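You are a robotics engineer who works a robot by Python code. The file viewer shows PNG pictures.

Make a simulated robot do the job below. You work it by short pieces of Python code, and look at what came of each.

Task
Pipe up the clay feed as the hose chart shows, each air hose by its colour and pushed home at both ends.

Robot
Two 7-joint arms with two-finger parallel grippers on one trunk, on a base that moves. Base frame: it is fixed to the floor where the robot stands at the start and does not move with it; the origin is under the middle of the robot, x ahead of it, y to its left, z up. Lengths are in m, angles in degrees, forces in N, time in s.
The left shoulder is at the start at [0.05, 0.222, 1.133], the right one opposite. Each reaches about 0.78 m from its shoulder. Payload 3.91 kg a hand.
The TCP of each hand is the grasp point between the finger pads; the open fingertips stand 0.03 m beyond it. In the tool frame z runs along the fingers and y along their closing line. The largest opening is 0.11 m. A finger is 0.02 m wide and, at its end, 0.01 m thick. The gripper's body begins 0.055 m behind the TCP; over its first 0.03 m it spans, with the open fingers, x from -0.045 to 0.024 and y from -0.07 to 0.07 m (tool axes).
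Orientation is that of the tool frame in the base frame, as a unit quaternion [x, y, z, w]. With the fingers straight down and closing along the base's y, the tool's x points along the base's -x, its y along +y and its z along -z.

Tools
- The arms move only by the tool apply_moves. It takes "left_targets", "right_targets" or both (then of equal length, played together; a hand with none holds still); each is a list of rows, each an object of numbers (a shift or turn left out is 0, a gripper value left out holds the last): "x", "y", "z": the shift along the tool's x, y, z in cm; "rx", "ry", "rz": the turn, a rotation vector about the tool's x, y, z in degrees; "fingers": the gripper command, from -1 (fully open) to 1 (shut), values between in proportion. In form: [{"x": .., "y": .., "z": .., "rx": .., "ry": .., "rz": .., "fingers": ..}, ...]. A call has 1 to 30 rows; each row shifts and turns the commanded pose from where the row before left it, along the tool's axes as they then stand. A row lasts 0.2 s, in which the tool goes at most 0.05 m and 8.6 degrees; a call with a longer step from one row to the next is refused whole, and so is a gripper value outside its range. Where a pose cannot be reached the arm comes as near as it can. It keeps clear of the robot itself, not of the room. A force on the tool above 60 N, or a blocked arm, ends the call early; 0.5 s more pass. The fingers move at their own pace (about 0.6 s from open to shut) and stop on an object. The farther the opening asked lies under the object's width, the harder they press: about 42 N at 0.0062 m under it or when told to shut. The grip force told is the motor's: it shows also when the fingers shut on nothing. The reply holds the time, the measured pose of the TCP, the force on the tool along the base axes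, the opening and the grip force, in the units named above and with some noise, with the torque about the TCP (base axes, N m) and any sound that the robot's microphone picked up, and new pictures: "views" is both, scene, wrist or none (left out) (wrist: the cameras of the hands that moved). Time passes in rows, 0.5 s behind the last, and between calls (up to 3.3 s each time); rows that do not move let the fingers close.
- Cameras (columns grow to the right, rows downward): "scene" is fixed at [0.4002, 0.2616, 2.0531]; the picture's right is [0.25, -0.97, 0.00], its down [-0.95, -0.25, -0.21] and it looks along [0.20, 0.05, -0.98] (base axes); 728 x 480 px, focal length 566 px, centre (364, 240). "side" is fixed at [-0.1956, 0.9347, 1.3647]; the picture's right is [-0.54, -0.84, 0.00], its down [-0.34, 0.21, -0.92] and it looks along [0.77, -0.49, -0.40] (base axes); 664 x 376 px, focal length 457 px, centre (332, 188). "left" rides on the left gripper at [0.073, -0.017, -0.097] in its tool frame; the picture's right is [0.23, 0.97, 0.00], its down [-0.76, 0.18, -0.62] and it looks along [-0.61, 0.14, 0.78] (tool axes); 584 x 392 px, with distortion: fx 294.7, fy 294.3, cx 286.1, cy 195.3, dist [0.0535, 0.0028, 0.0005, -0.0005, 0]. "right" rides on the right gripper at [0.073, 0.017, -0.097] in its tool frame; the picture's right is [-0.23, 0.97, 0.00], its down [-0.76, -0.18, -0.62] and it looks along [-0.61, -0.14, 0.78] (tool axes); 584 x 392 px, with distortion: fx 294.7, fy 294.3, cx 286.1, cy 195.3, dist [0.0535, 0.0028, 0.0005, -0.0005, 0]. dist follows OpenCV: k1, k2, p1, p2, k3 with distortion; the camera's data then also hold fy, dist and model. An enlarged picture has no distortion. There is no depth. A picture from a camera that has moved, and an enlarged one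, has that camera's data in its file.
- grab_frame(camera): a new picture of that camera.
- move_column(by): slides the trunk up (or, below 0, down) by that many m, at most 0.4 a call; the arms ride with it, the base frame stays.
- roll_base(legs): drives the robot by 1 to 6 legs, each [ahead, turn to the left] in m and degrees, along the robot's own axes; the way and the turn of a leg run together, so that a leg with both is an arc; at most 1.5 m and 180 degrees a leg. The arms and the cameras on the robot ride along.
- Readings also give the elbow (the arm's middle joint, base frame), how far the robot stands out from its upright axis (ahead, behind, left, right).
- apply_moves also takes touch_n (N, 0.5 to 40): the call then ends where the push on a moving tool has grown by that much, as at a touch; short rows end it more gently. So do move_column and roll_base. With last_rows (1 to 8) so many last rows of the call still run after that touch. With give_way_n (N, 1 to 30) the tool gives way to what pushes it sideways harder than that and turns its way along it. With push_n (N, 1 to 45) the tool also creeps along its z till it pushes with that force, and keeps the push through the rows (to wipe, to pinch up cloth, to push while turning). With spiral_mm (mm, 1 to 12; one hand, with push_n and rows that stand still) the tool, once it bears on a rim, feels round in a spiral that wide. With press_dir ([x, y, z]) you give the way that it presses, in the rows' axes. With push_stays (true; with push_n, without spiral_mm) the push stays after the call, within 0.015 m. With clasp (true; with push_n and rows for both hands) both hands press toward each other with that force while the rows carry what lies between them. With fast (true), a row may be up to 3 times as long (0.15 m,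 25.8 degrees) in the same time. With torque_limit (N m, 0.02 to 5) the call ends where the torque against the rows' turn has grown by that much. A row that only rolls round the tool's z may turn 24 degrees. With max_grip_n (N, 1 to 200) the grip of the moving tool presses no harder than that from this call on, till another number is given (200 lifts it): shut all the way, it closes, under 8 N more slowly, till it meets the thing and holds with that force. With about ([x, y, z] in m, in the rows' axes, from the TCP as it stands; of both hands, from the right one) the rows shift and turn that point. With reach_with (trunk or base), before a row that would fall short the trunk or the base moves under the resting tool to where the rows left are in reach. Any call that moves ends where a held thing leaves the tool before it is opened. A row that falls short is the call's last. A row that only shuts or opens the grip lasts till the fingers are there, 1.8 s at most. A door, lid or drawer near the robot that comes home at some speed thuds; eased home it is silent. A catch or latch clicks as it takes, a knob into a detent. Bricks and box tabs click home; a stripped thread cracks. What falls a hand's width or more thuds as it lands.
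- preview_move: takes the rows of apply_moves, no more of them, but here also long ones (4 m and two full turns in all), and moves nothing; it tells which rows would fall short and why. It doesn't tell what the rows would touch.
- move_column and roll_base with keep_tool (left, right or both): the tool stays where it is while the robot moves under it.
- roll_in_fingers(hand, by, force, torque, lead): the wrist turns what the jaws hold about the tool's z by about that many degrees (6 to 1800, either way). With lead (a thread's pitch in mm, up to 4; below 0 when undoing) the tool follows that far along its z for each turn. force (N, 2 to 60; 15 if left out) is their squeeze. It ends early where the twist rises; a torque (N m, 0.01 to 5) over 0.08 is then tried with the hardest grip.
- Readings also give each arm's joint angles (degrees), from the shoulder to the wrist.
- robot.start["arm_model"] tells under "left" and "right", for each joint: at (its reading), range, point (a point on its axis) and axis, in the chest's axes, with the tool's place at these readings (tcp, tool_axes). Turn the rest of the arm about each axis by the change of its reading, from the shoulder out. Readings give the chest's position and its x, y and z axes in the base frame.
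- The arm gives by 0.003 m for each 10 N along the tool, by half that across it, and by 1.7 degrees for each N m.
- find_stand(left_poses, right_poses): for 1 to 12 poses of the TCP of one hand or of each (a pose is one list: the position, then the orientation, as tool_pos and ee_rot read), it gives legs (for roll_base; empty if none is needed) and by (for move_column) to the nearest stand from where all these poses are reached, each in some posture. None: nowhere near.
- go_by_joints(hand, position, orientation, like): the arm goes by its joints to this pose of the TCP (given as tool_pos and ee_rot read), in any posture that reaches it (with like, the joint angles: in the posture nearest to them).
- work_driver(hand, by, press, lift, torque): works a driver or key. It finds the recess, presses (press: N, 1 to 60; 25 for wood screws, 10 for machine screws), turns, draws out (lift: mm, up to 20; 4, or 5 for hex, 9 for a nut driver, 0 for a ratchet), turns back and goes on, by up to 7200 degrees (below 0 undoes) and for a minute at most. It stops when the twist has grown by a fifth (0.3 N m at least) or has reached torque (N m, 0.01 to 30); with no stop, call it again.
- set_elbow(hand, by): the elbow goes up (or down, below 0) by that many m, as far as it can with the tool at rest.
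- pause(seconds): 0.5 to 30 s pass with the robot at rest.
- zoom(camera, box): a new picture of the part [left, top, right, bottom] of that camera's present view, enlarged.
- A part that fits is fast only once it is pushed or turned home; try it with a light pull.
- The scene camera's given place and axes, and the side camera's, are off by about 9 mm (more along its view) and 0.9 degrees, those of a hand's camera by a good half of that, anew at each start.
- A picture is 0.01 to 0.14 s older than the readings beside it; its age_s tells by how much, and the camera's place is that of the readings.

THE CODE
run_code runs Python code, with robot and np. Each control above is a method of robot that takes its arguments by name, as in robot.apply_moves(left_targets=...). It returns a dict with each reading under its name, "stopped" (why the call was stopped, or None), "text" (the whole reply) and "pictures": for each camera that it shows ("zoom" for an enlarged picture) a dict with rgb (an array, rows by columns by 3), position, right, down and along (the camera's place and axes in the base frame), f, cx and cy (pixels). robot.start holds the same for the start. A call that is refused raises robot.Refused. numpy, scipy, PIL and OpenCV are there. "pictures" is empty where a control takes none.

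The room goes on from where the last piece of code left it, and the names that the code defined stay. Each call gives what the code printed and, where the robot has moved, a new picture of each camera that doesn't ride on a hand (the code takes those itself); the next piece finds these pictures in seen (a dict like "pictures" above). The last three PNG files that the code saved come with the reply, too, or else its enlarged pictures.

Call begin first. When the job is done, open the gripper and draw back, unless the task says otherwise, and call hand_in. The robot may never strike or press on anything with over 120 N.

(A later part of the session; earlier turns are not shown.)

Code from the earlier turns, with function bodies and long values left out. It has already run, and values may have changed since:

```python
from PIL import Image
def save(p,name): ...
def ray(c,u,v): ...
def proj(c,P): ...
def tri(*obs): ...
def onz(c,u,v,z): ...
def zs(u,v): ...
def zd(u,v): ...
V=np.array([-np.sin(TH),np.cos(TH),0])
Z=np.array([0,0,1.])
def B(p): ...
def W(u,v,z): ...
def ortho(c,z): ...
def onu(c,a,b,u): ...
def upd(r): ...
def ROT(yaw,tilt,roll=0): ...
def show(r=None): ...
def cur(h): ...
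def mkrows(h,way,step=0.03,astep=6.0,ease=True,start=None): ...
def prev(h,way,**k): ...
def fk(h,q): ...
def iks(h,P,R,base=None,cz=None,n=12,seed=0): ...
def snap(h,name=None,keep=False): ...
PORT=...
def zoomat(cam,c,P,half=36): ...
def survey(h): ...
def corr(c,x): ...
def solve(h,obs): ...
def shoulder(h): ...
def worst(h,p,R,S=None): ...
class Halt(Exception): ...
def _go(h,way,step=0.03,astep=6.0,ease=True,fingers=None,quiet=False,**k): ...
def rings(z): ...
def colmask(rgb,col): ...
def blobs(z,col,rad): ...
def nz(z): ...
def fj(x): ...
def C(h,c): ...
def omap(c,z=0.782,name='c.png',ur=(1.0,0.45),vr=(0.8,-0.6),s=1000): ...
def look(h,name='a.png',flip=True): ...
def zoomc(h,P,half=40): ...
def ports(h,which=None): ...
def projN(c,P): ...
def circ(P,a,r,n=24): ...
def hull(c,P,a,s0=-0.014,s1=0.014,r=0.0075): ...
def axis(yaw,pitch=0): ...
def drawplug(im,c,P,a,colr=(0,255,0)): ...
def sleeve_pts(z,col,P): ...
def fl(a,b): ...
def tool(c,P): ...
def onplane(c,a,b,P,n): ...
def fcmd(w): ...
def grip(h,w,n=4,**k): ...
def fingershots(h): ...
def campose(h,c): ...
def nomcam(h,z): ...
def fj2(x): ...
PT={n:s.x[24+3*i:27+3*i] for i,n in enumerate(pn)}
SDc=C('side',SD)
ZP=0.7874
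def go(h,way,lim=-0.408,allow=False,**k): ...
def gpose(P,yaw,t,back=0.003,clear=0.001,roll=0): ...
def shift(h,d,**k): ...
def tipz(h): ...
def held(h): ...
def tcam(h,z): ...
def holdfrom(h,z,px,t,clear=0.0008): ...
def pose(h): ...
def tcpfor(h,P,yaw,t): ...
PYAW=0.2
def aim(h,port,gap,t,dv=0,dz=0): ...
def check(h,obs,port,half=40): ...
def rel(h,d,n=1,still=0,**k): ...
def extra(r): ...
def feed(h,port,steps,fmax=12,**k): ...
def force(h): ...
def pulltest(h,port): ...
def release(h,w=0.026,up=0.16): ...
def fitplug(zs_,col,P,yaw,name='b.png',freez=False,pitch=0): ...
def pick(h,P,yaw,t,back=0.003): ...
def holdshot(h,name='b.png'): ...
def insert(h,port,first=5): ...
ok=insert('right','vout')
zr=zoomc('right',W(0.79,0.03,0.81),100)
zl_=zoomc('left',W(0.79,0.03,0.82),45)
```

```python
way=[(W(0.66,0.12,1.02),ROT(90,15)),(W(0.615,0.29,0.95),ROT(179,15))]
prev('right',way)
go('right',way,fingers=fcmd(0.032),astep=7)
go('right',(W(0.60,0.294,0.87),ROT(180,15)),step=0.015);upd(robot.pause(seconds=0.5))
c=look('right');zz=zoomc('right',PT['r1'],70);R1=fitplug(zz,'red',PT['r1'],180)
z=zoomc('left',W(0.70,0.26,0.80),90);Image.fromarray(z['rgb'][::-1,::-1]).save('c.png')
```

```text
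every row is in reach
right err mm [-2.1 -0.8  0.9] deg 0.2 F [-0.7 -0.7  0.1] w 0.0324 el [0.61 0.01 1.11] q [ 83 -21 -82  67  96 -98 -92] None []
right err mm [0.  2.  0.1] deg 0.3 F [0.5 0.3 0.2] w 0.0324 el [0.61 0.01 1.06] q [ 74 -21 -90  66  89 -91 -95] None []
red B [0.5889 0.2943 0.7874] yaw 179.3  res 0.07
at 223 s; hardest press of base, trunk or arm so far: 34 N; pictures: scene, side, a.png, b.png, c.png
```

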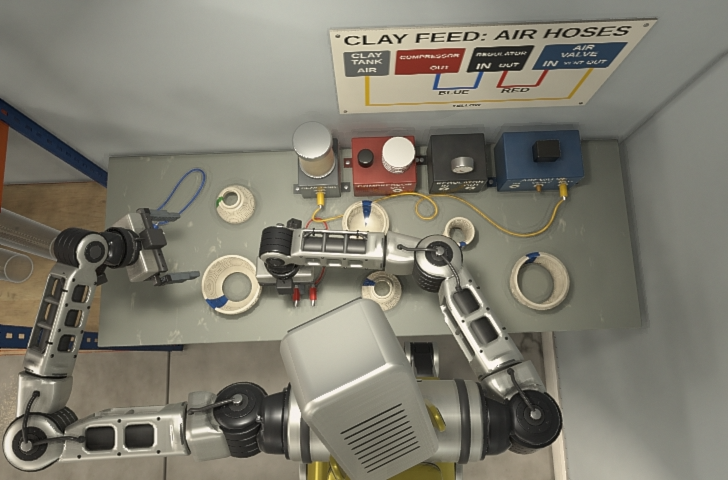

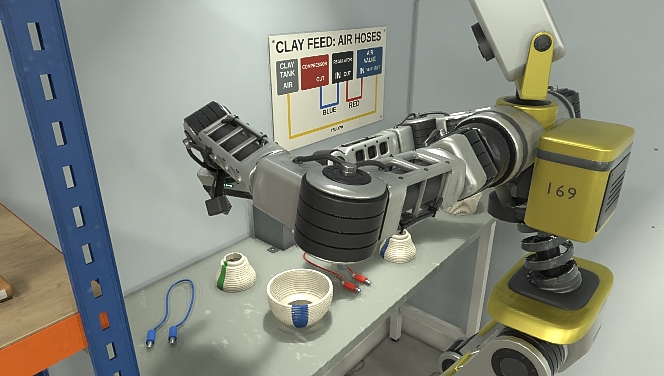

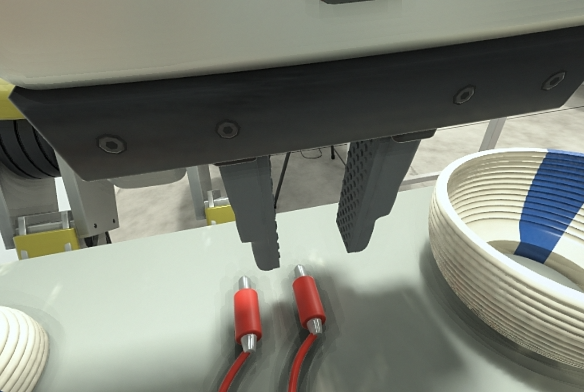

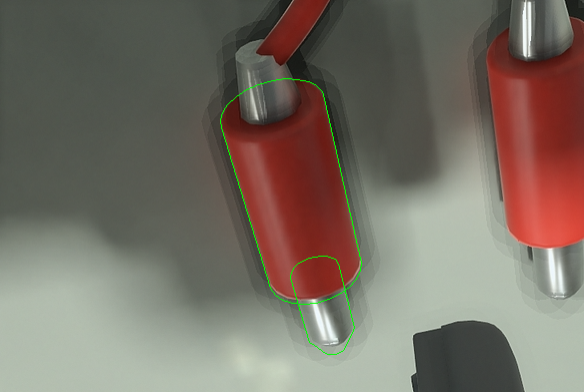

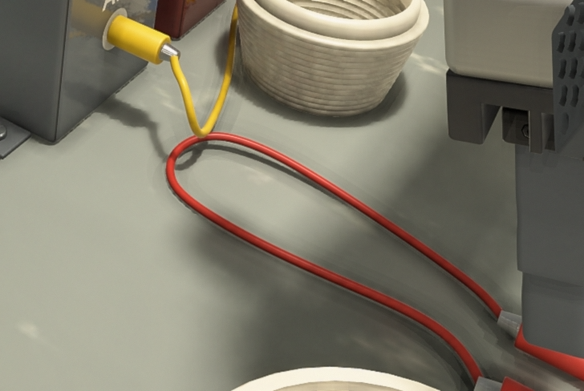

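```python
za=pick('right',R1[0],R1[1],15,back=0.003)
go('right',[tcpfor('right',W(0.585,0.292,0.86),180,15),tcpfor('right',W(0.60,0.27,1.0),150,15)],step=0.015)
upd(robot.pause(seconds=0.5));c=look('left','a.png')
```

```text
right err mm [ 1.6 -1.2  0.8] deg 0.3 F [ 0.5  0.2 -0.1] w 0.0324 el [0.6  0.02 1.04] q [ 70 -22 -94  62  87 -86 -97] None []
right err mm [-0.4  0.2  3.7] deg 0.3 F [-0.1  0.   0.1] w 0.0324 el [0.6  0.01 1.03] q [ 68 -22 -95  61  86 -85 -97] stopped in row 9 (right hand): the force on the tool changed by as much as was asked; the commanded pose now lies on the row's line, as far along as the tool got ["stopped in row 9 (right hand): the force on the tool changed by as much as was asked; the commanded pose now lies on the row's line, as far along as the tool got"]
tip z 0.7806714920471709
right width 0.0132 grip 41.9 F [ 1.1 -1.  -0.2] None
(array([-0.0029,  0.    ,  0.0265]), array([-0.9659,  0.    ,  0.2588]))
right err mm [-0.4 -2.1 -0.4] deg 0.2 F [ 0.3 -0.4 -0.1] w 0.0132 el [ 0.63 -0.04  1.13] q [ 87 -12 -73  81  97 -99 -57] None []
at 236 s; hardest press of base, trunk or arm so far: 34 N; pictures: scene, side, b.png, a.png
```

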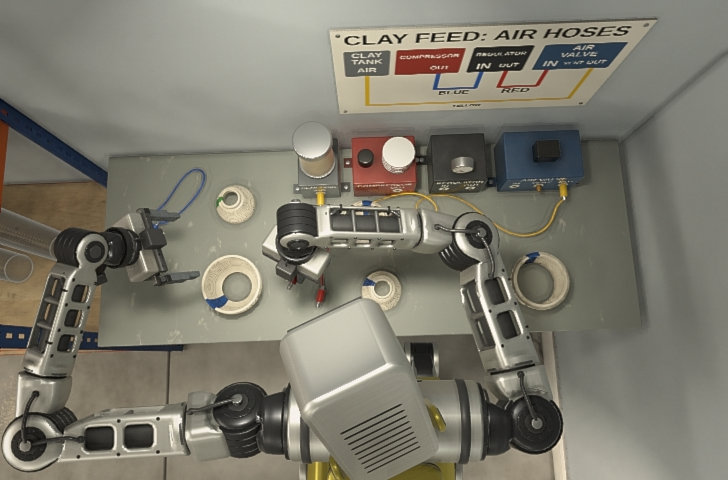

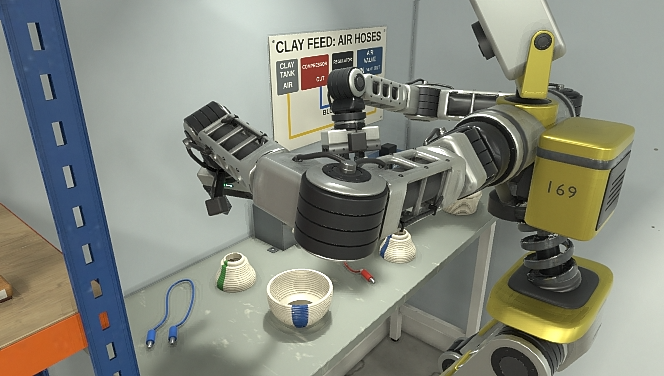

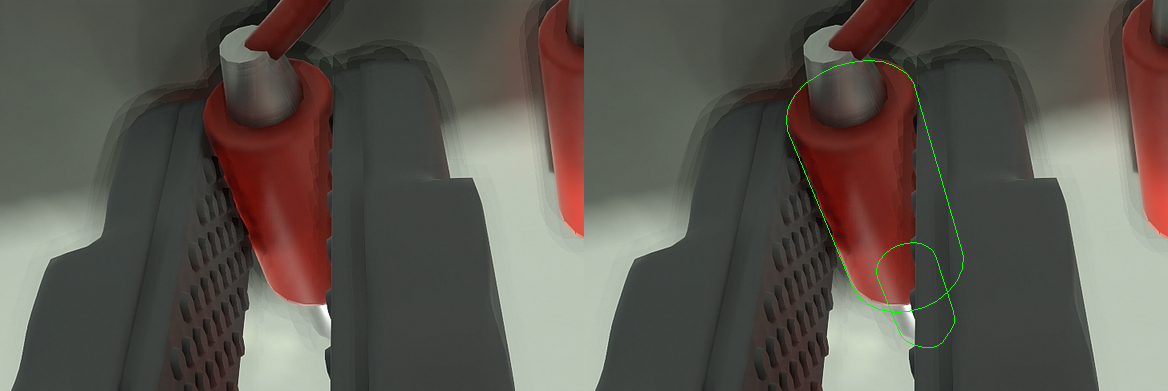

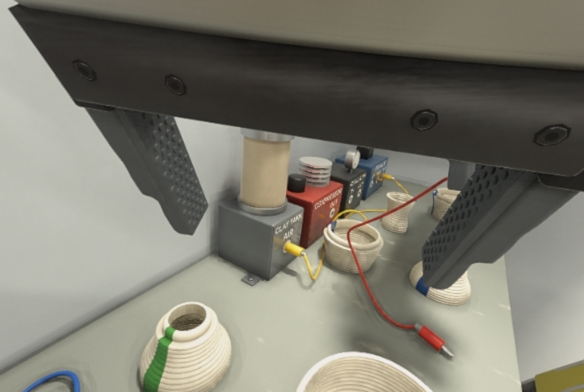

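```python
r=upd(robot.move_column(by=0.085,keep_tool='both'));show()
way=[tcpfor('right',W(0.615,0.26,1.12),130,25),tcpfor('right',W(0.615,0.26,1.27),110,40)]
prev('right',way)
go('right',way,step=0.012)
upd(robot.pause(seconds=1));c=look('left','a.png')
```

```text
left B [0.6611 0.4901 1.0284] yaw -70.0 tilt 30.1 roll 0.0 F [-0.3  0.2  0.9] w 0.1103 g 0.1 q [47.5, 99.7, -57.8, 111.0, 120.0, -63.0, -64.4] el [0.348 0.632 1.248]
right B [0.6079 0.2653 1.023 ] yaw 150.2 tilt 15.1 roll -0.1 F [ 0.1 -0.   0.4] w 0.0132 g 42.1 q [79.3, -10.2, -81.9, 83.0, 91.2, -90.8, -59.4] el [ 0.63  -0.045  1.166]
base [0.2979 0.1137] 14.9 chest z 1.2192 stopped None t 237.3
every row is in reach
right err mm [ 0.5 -0.9  0.2] deg 0.3 F [ 0.2  0.7 -0.3] w 0.0132 el [ 0.64 -0.1   1.26] q [ 94   0 -53  88 107 -89 -16] None []
at 245 s; hardest press of base, trunk or arm so far: 34 N; pictures: scene, side, a.png
```

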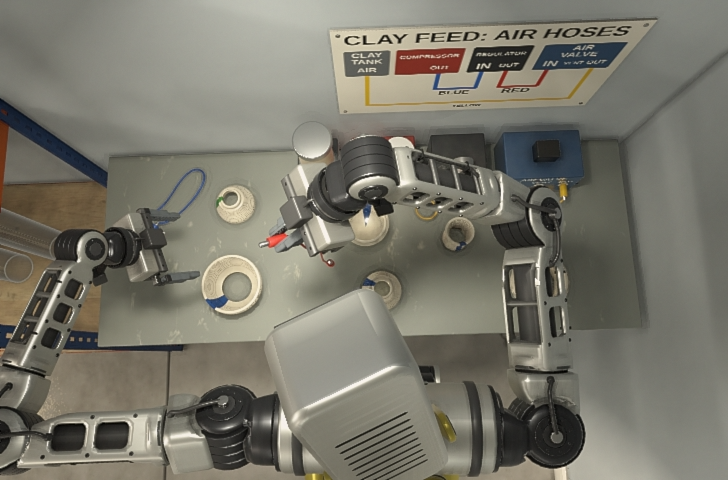

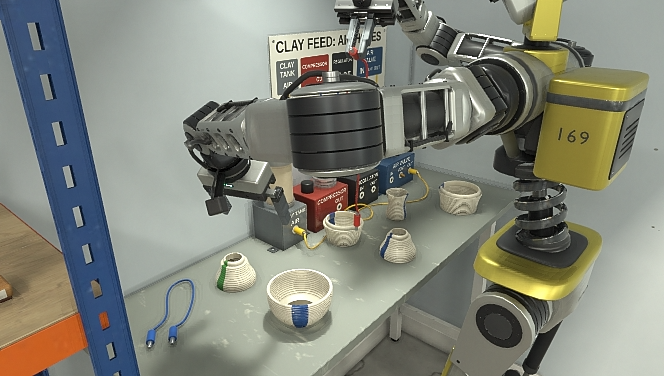

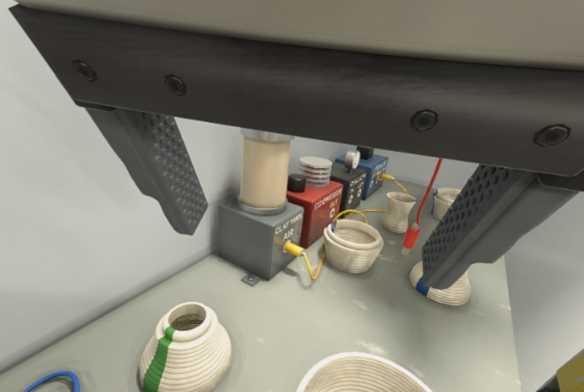

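```python
P,_=tri((c,*fl(404,253)),(SDc,357,229));print(B(P),_,B(held('right')[0]))
way=[tcpfor('right',W(0.60,0.12,1.28),100,45),tcpfor('right',W(0.585,0.0,1.28),90,45)]
prev('right',way)
for p,R in way: print(worst('right',p,R))
```

```text
[0.6439 0.198  0.8688] [0.0008, 0.0008] [0.6154 0.2593 1.2703]
every row is in reach
(np.float64(-0.29587684109368634), np.float64(0.1571599433266101), np.float64(-0.03275709639443078), np.float64(0.3593089169103897))
(np.float64(-0.3761595840314974), np.float64(0.10943025373662627), np.float64(-0.15511362083330107), np.float64(0.321408622851123))
at 248 s; hardest press of base, trunk or arm so far: 34 N; pictures: scene, side
```

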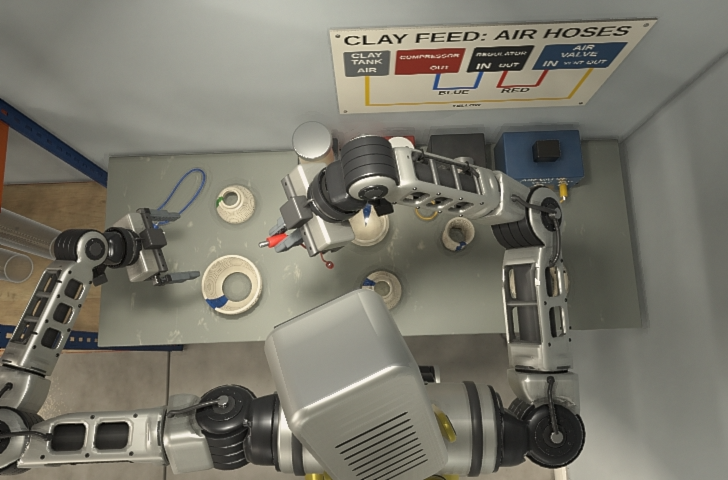

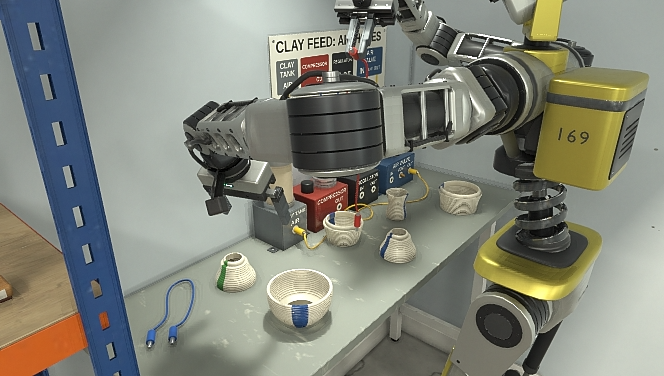

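```python
way=[tcpfor('right',W(0.615,0.26,1.285),110,42),tcpfor('right',W(0.575,0.035,1.285),100,45)]
prev('right',way)
go('right',way,step=0.01)
upd(robot.pause(seconds=2));c=look('left','a.png');s1=C('side',robot.grab_frame(camera='side')['pictures']['side'])
z=zoomc('side',W(0.6,0,0.87),80);save(z,'b.png')
```

```text
every row is in reach
right err mm [-2.3 -0.6  0.5] deg 0.3 F [-0.9 -0.8  0.3] w 0.0132 el [ 0.58 -0.3   1.21] q [ 81  38 -29 119 126 -96  -7] None []
at 261 s; hardest press of base, trunk or arm so far: 34 N; pictures: scene, side, a.png, b.png
```

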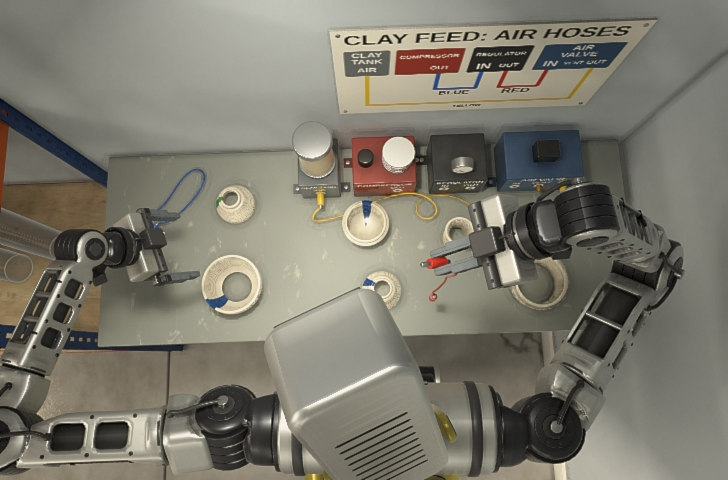

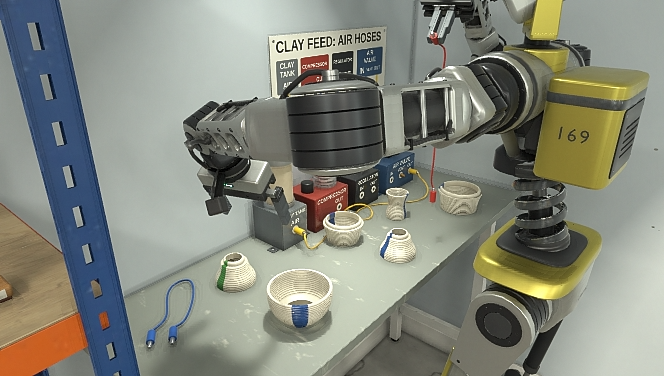

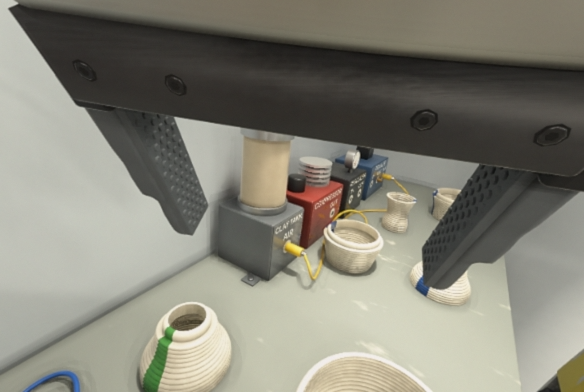

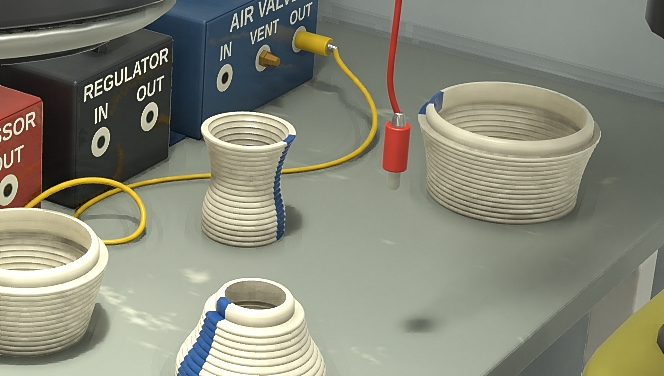

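```python
def findplug(col,P,cams_=('scene','side'),half=40):
    obs=[]
    for cam in cams_:
        z=zoomc(cam,P,half)
        try: obs.append((z,*sleeve_pts(z,col,P)[1]))
        except Exception as e: return None
    return tri(*obs)
for i in range(6):
    upd(robot.pause(seconds=0.5));q=findplug('red',W(0.56,-0.01,0.90));print(q and (B(q[0]),q[1]))
```

```text
(array([ 0.5624, -0.0014,  0.9092]), [0.001, 0.001])
(array([ 0.5638, -0.0011,  0.9092]), [0.001, 0.001])
(array([ 0.5641, -0.0012,  0.9092]), [0.001, 0.001])
(array([ 0.5641, -0.0012,  0.9092]), [0.001, 0.001])
(array([ 0.5641, -0.0012,  0.9092]), [0.001, 0.001])
(array([ 0.5641, -0.0012,  0.9092]), [0.001, 0.001])
at 264 s; hardest press of base, trunk or arm so far: 34 N; pictures: scene, side, 592_zoom.png, 594_zoom.png, 595_zoom.png
```

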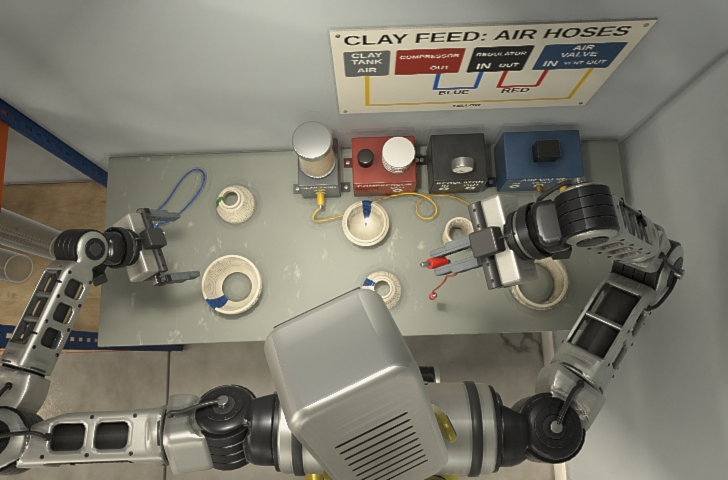

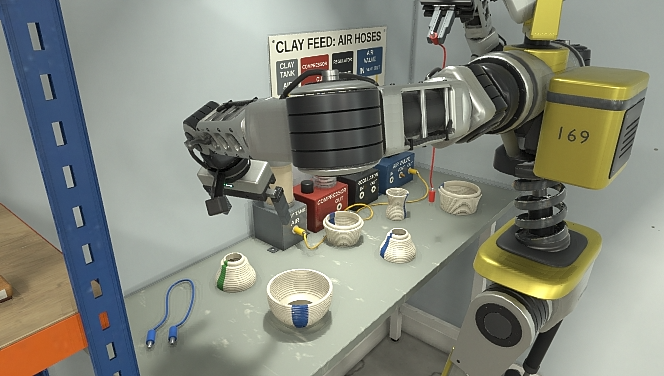

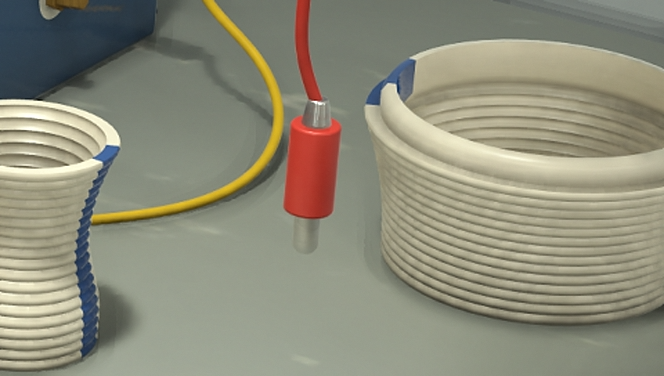

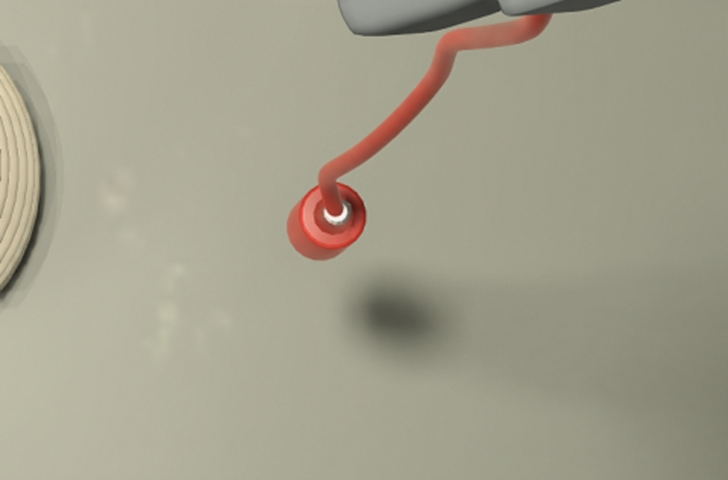

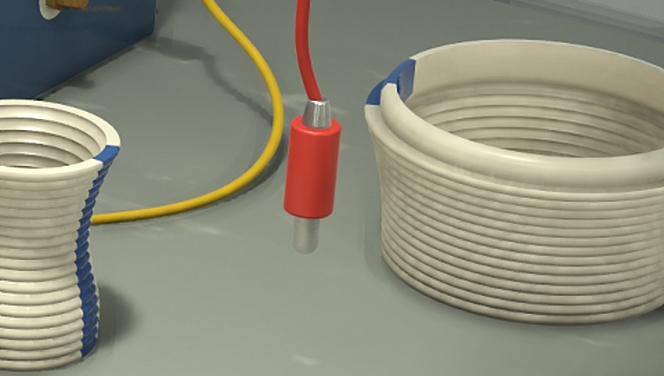

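```python
way=[tcpfor('right',W(0.582,0.035,1.187),100,42),tcpfor('right',W(0.615,-0.02,1.16),90,38),tcpfor('right',W(0.66,-0.11,1.08),60,25)]
prev('right',way)
go('right',way,step=0.01)
upd(robot.pause(seconds=0.5));z=zoomc('side',W(0.62,-0.05,0.86),90);save(z,'b.png')
```

```text
every row is in reach
right err mm [-0.   1.1  0. ] deg 0.4 F [-0.   0.5 -0.2] w 0.0132 el [ 0.44 -0.38  1.16] q [ 48  68 -31 129  94 -89  -8] None []
at 273 s; hardest press of base, trunk or arm so far: 34 N; pictures: scene, side, b.png
```

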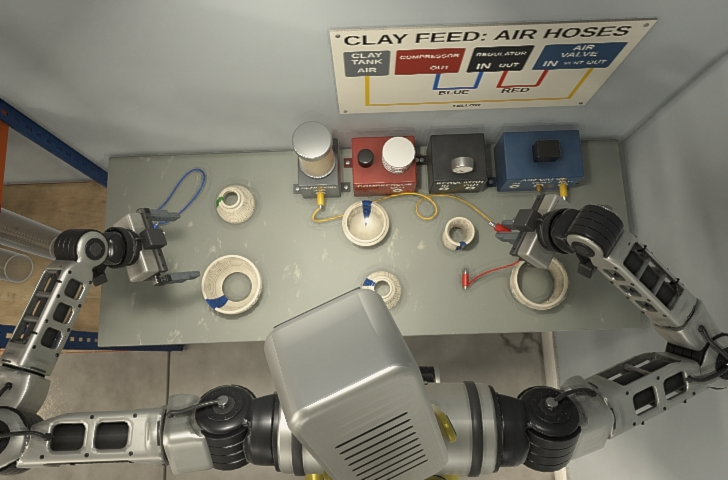

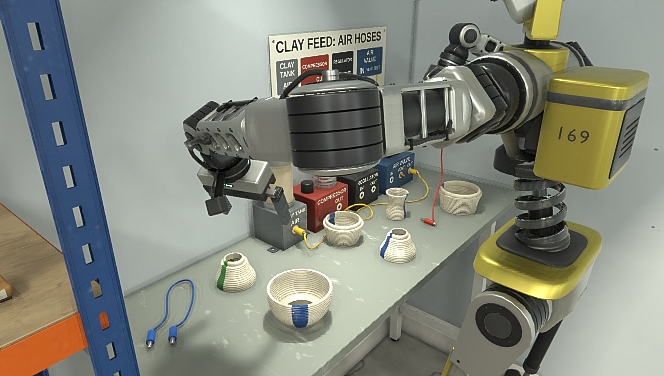

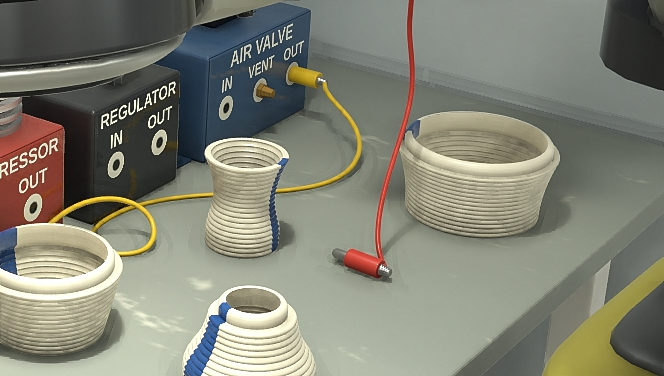

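```python
way=[tcpfor('right',W(0.715,-0.18,0.96),20,15),tcpfor('right',W(0.76,-0.2075,0.87),0,15)]
go('right',way,step=0.012)
go('right',aim('right','vin',0.008,15,dz=0.0005),step=0.01,touch_n=6)
z=holdshot('right','a.png')
check('right','left','vin',20)
z=zoomc('side',W(0.66,-0.1,0.82),80);save(z,'c.png')
```

```text
right err mm [ 0.3 -2.7 -0.4] deg 0.4 F [ 0.5  0.3 -0.6] w 0.0132 el [ 0.45 -0.35  1.09] q [ 36  56 -47 102  54 -78  34] None []
right err mm [-0.4  0.7 -1.2] deg 0.2 F [ 0.4  0.2 -0.9] w 0.0132 el [ 0.46 -0.33  1.07] q [ 35  50 -49  92  50 -72  30] None []
(array([-0.0029,  0.    ,  0.0265]), array([-0.9659,  0.    ,  0.2588]))
tip - port mm [-8.7  0.7 -0.7]
at 282 s; hardest press of base, trunk or arm so far: 34 N; pictures: scene, side, a.png, b.png, c.png
```

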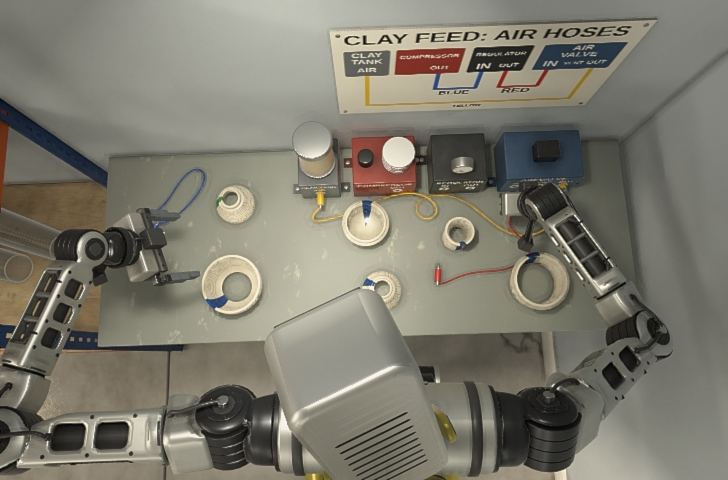

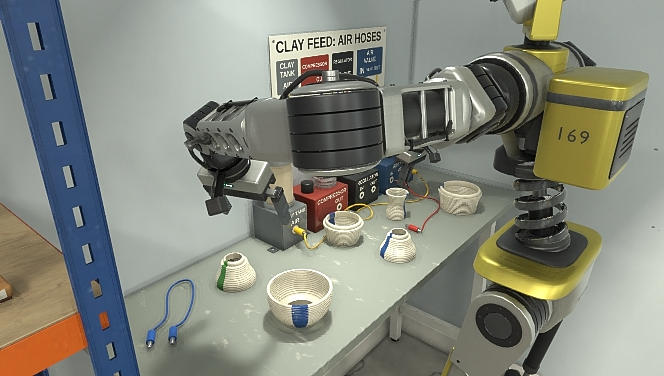

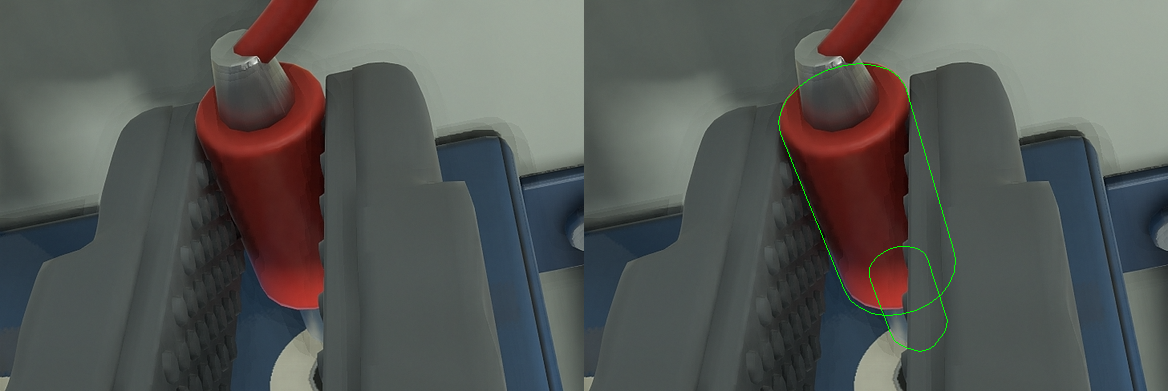

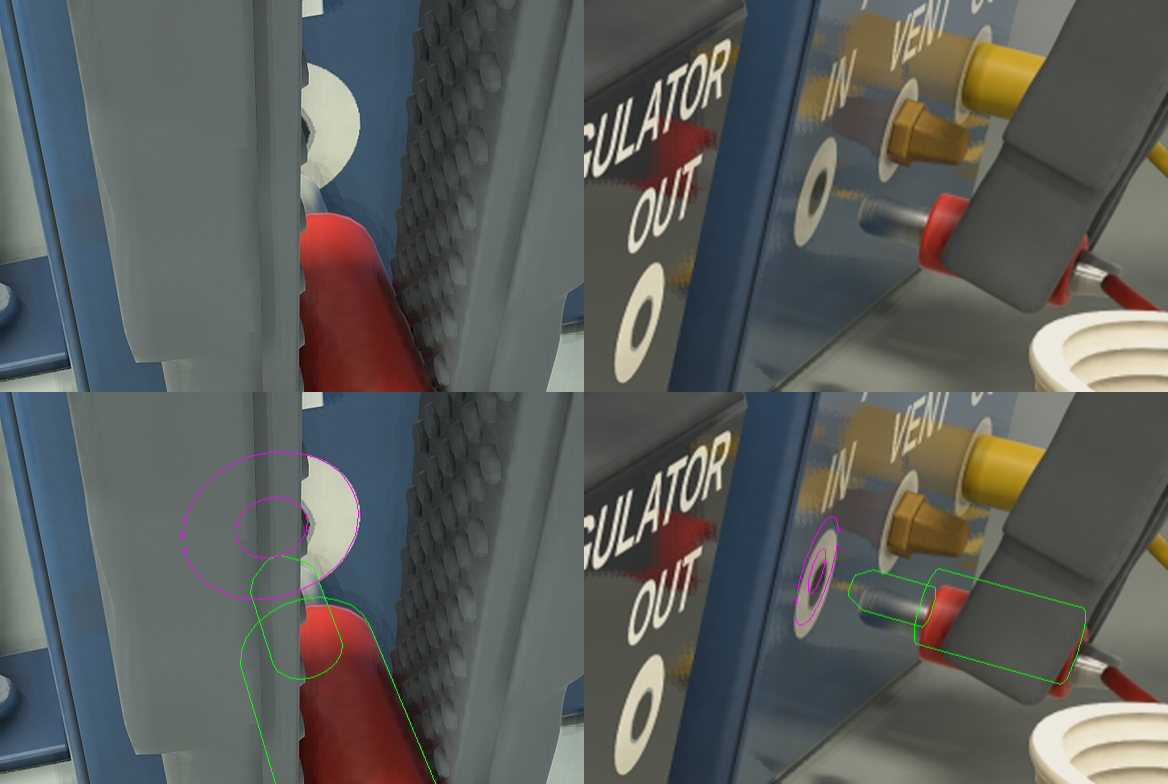

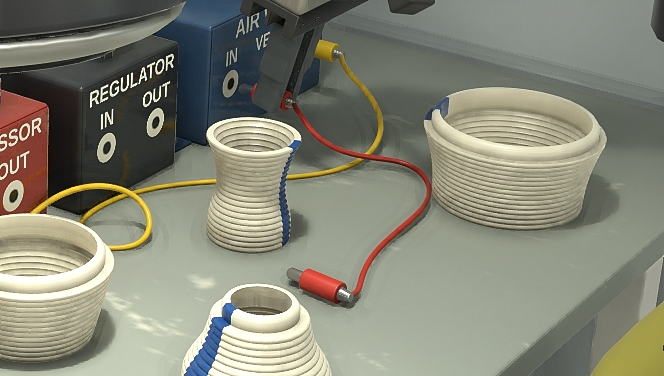

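```python
rel('right',Z*0.0013-V*0.0004)
ok=insert('right','vin');print(ok)
if ok: pulltest('right','vin')
check('right','left','vin',20)
```

```text
tip mm [-1.3  0.4  1.5] F [ 0.9 -0.7 -0.9] None []
tip mm [-0.1  0.5  1.6] F [ 1.  -0.5  0.2] None []
tip mm [2.4 0.3 1.3] F [ 0.3 -0.2  0.1] None []
tip mm [ 4.1 -0.2  0.4] F [-2.  -2.1 -0.7] None []
tip mm [ 4.4 -0.1  0.6] F [-2.9 -2.6 -0.6] None []
tip mm [ 6.2 -0.5  1.3] F [-2.  -2.7 -1.4] None []
tip mm [8.1 0.4 1.3] F [-3.7 -2.9  0. ] None []
tip mm [7.9 0.1 0.8] F [-5.  -2.3  0.2] None []
tip mm [9.1 1.  1.3] F [-8.  -1.1 -0.4] None []
tip mm [10.1  0.9  0.5] F [-10.7   0.3   1.7] None []
tip mm [13.4 -0.1  0.3] F [-9.7 -1.4  0.6] None []
tip mm [15.5  0.5  0.8] F [-10.5  -0.4   1.9] None ['heard: snap']
tip mm [15.2  0.3  0.8] F [-15.5  -1.7   3. ] None []
True
pull: tip [15.3  0.4  0.9] F [-5.5  0.1 -0.2] []
pull: tip [15.6  0.   0.7] F [ 0.3 -0.5 -3.7] []
pull: tip [15.6  0.9  1.5] F [ 3.2  0.1 -3.5] []
rest: tip [15.4  0.2  1. ] F [-4.7 -0.4 -1.1] []
tip - port mm [15.4  0.2  1. ]
at 301 s; hardest press of base, trunk or arm so far: 34 N; pictures: scene, side, b.png
```

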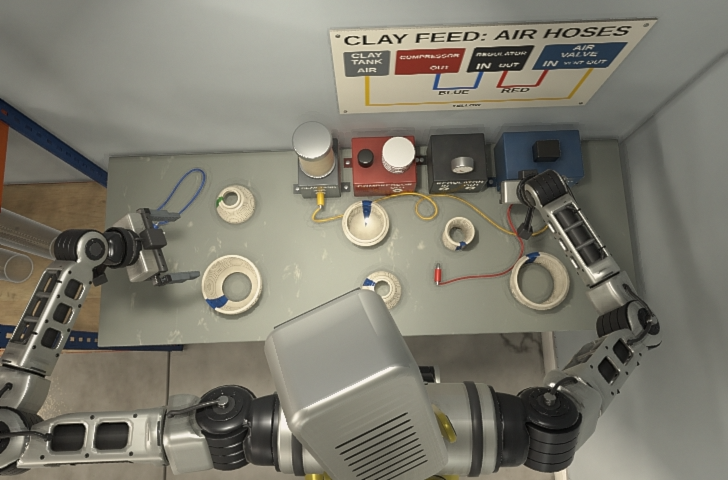

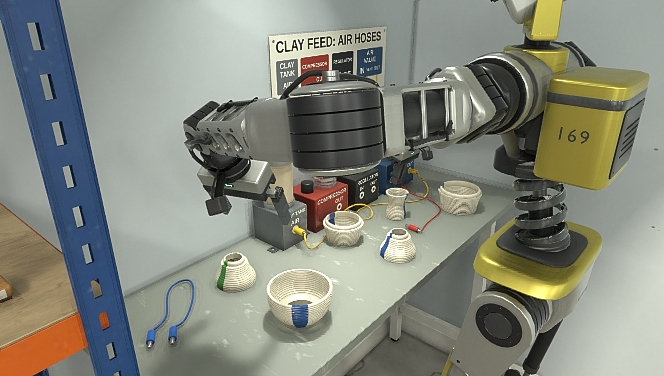

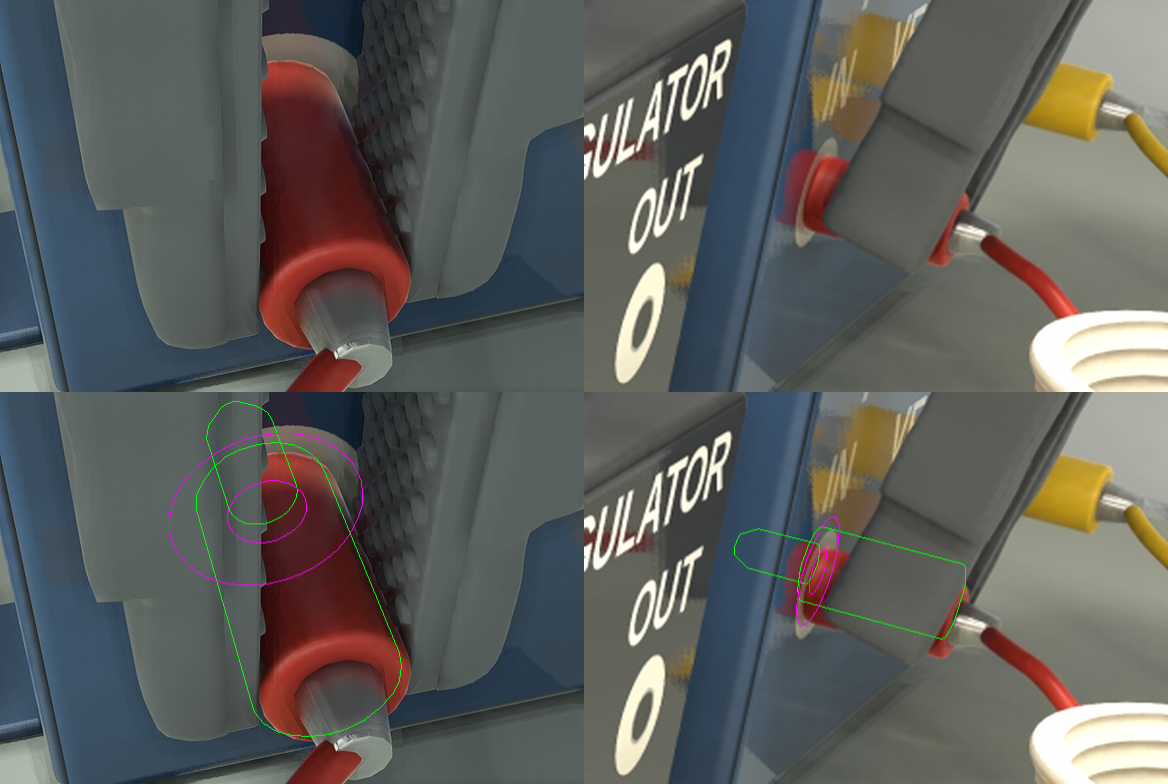

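```python
release('right')
q=findplug('red',W(0.61,-0.025,ZP),half=25);print(B(q[0]),q[1]);Q=q[0].copy();Q[2]=ZP
way=[(W(0.66,-0.09,0.98),ROT(0,15)),(Q+W(-0.025,0,0.10),ROT(0,18))]
prev('right',way)
go('right',way,fingers=fcmd(0.03),step=0.02);upd(robot.pause(seconds=0.5))
c=look('right');zz=zoomc('right',Q,70);R2=fitplug(zz,'red',Q,0)
```

```text
right width 0.0262 grip 0.0 F [ 0.3 -0.5 -0.6] None
right err mm [ 0.6  1.  -0.4] deg 0.5 F [ 0.2  0.1 -0.2] w 0.0262 el [ 0.48 -0.33  1.08] q [ 39  50 -47  93  53 -78  29] None []
right err mm [ 0.1 -1.   0.7] deg 0.1 F [-0.4  0.   0.4] w 0.0262 el [ 0.47 -0.36  1.12] q [ 46  57 -40 108  63 -94  34] None []
[ 0.6218 -0.0282  0.7864] [0.0, 0.0]
every row is in reach
right err mm [ 1.3 -0.3 -0.4] deg 0.3 F [-0.1 -0.1 -1. ] w 0.0304 el [ 0.45 -0.3   1.02] q [ 27  42 -65 134  25 -97  71] None []
red B [ 0.6242 -0.0283  0.7874] yaw -5.3  res 0.07
at 313 s; hardest press of base, trunk or arm so far: 34 N; pictures: scene, side, a.png, b.png
```

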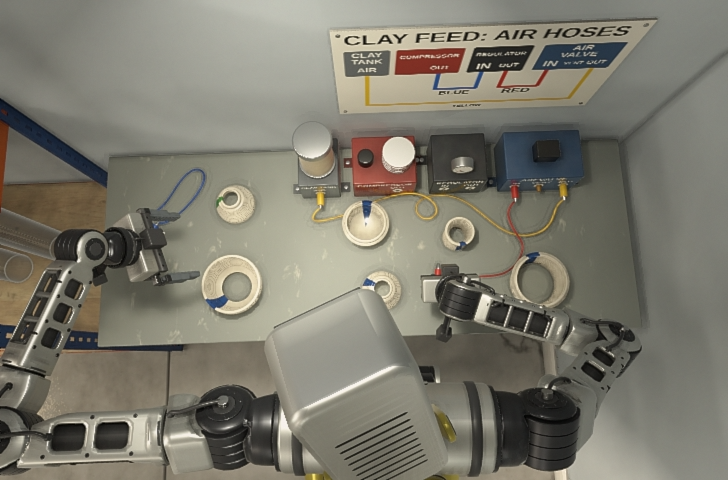

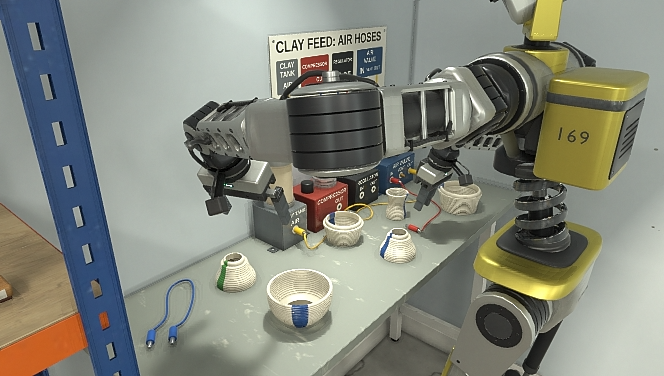

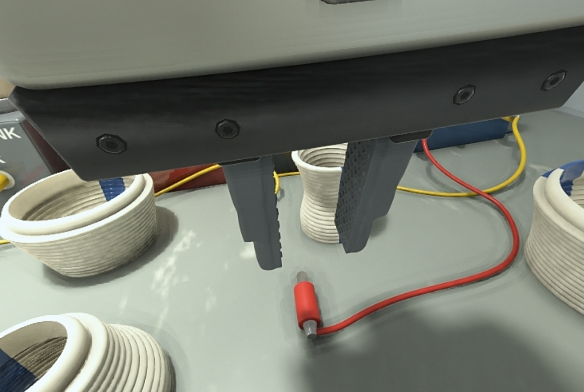

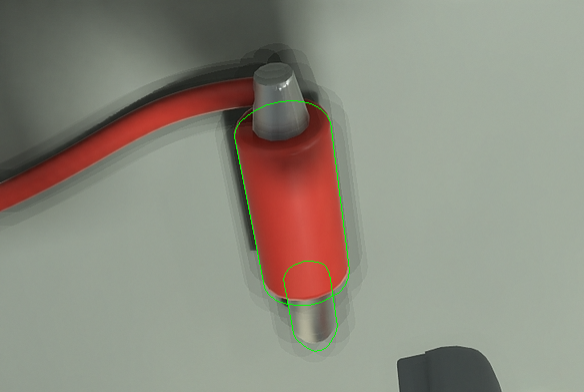

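```python
r=upd(robot.set_elbow(hand='right',by=0.04));show()
p,R=gpose(R2[0],R2[1],20,back=0.002)
go('right',(p+Z*0.03,R),step=0.012);upd(robot.pause(seconds=0.5))
zz=zoomc('right',R2[0],70);R2b=fitplug(zz,'red',R2[0],R2[1],'c.png')
R2=((R2[0]+R2b[0])/2,(R2[1]+R2b[1])/2)
za=pick('right',R2[0],R2[1],20,back=0.002);c=look('right')
```

```text
left B [0.6594 0.4913 1.0296] yaw -69.9 tilt 30.1 roll 0.1 F [-0.5 -0.5  0.6] w 0.1103 g 0.2 q [47.1, 99.5, -58.5, 110.9, 119.7, -62.0, -64.8] el [0.352 0.631 1.256]
right B [ 0.5973 -0.0273  0.8878] yaw 0.1 tilt 17.9 roll -0.1 F [ 0.4  0.4 -0.6] w 0.0304 g 0.1 q [42.0, 45.1, -81.0, 133.8, 30.4, -91.4, 81.7] el [ 0.488 -0.311  1.061]
base [0.2979 0.1138] 14.9 chest z 1.2254 stopped None t 313.6
right err mm [-1.9 -0.8 -1.2] deg 0.1 F [ 0.7  0.5 -0.1] w 0.0304 el [ 0.48 -0.3   1.04] q [ 39  43 -84 126  23 -86  86] None []
red B [ 0.6231 -0.0283  0.7874] yaw -5.3  res 0.07
right err mm [ 1.2 -0.  -0. ] deg 0.1 F [-0.1 -0.2 -0.4] w 0.0304 el [ 0.48 -0.3   1.04] q [ 37  42 -84 122  21 -83  86] None []
right err mm [ 0.3 -0.4  3.2] deg 0.1 F [-0.2 -0.7  0.2] w 0.0304 el [ 0.47 -0.3   1.04] q [ 36  42 -85 121  20 -82  86] stopped in row 9 (right hand): the force on the tool changed by as much as was asked; the commanded pose now lies on the row's line, as far along as the tool got ["stopped in row 9 (right hand): the force on the tool changed by as much as was asked; the commanded pose now lies on the row's line, as far along as the tool got"]
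tip z 0.7801733273310444
right width 0.0132 grip 42.0 F [-0.7  0.3 -0.5] None
(array([-0.0019,  0.    ,  0.0271]), array([-0.9397,  0.    ,  0.342 ]))
at 322 s; hardest press of base, trunk or arm so far: 34 N; pictures: scene, side, c.png, b.png, a.png
```

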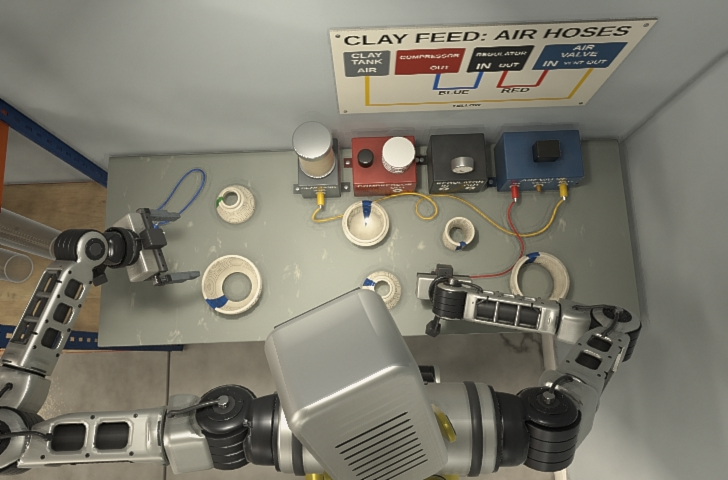

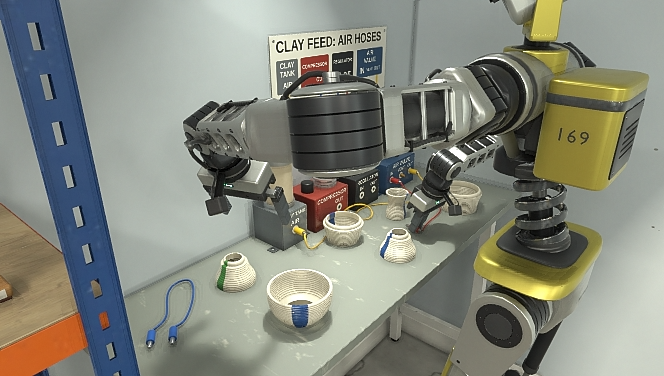

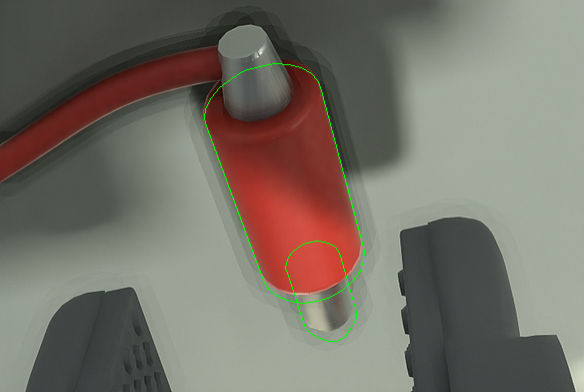

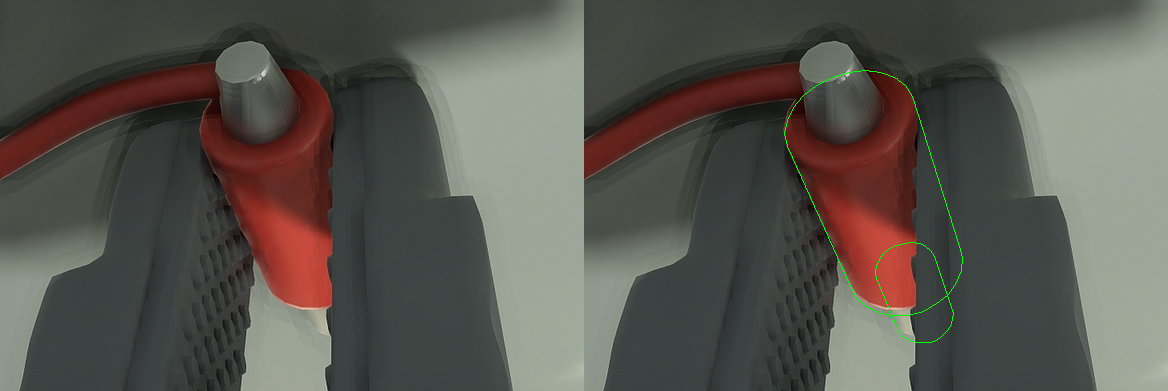

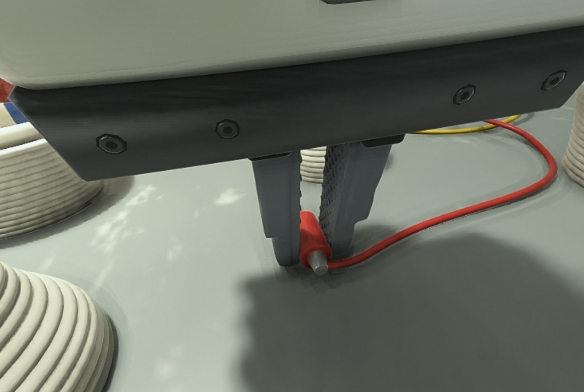

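```python
way=[tcpfor('right',W(0.623,-0.04,0.89),-5,20),tcpfor('right',W(0.68,-0.14,0.91),0,20),tcpfor('right',W(0.77,-0.135,0.895),0,20),tcpfor('right',W(0.776,-0.115,0.85),0,20)]
go('right',way,step=0.012)
go('right',aim('right','regout',0.008,20,dz=0.0008),step=0.008,touch_n=6)
z=holdshot('right','a.png')
check('right','left','regout',20)
z=zoomc('side',W(0.70,-0.12,0.82),70);save(z,'c.png')
```

```text
right err mm [-0.9  0.3 -1.3] deg 0.4 F [ 0.8 -0.1  0.2] w 0.0132 el [ 0.5  -0.32  1.09] q [ 50  48 -71 102  46 -72  53] None []
right err mm [ 1.9  0.2 -0.3] deg 0.4 F [ 1.2 -0.3 -0.1] w 0.0132 el [ 0.51 -0.31  1.08] q [ 48  45 -72  99  43 -69  53] None []
(array([-0.0019,  0.    ,  0.0271]), array([-0.9397,  0.    ,  0.342 ]))
tip - port mm [-6.1  0.3  0.7]
at 334 s; hardest press of base, trunk or arm so far: 34 N; pictures: scene, side, a.png, b.png, c.png
```

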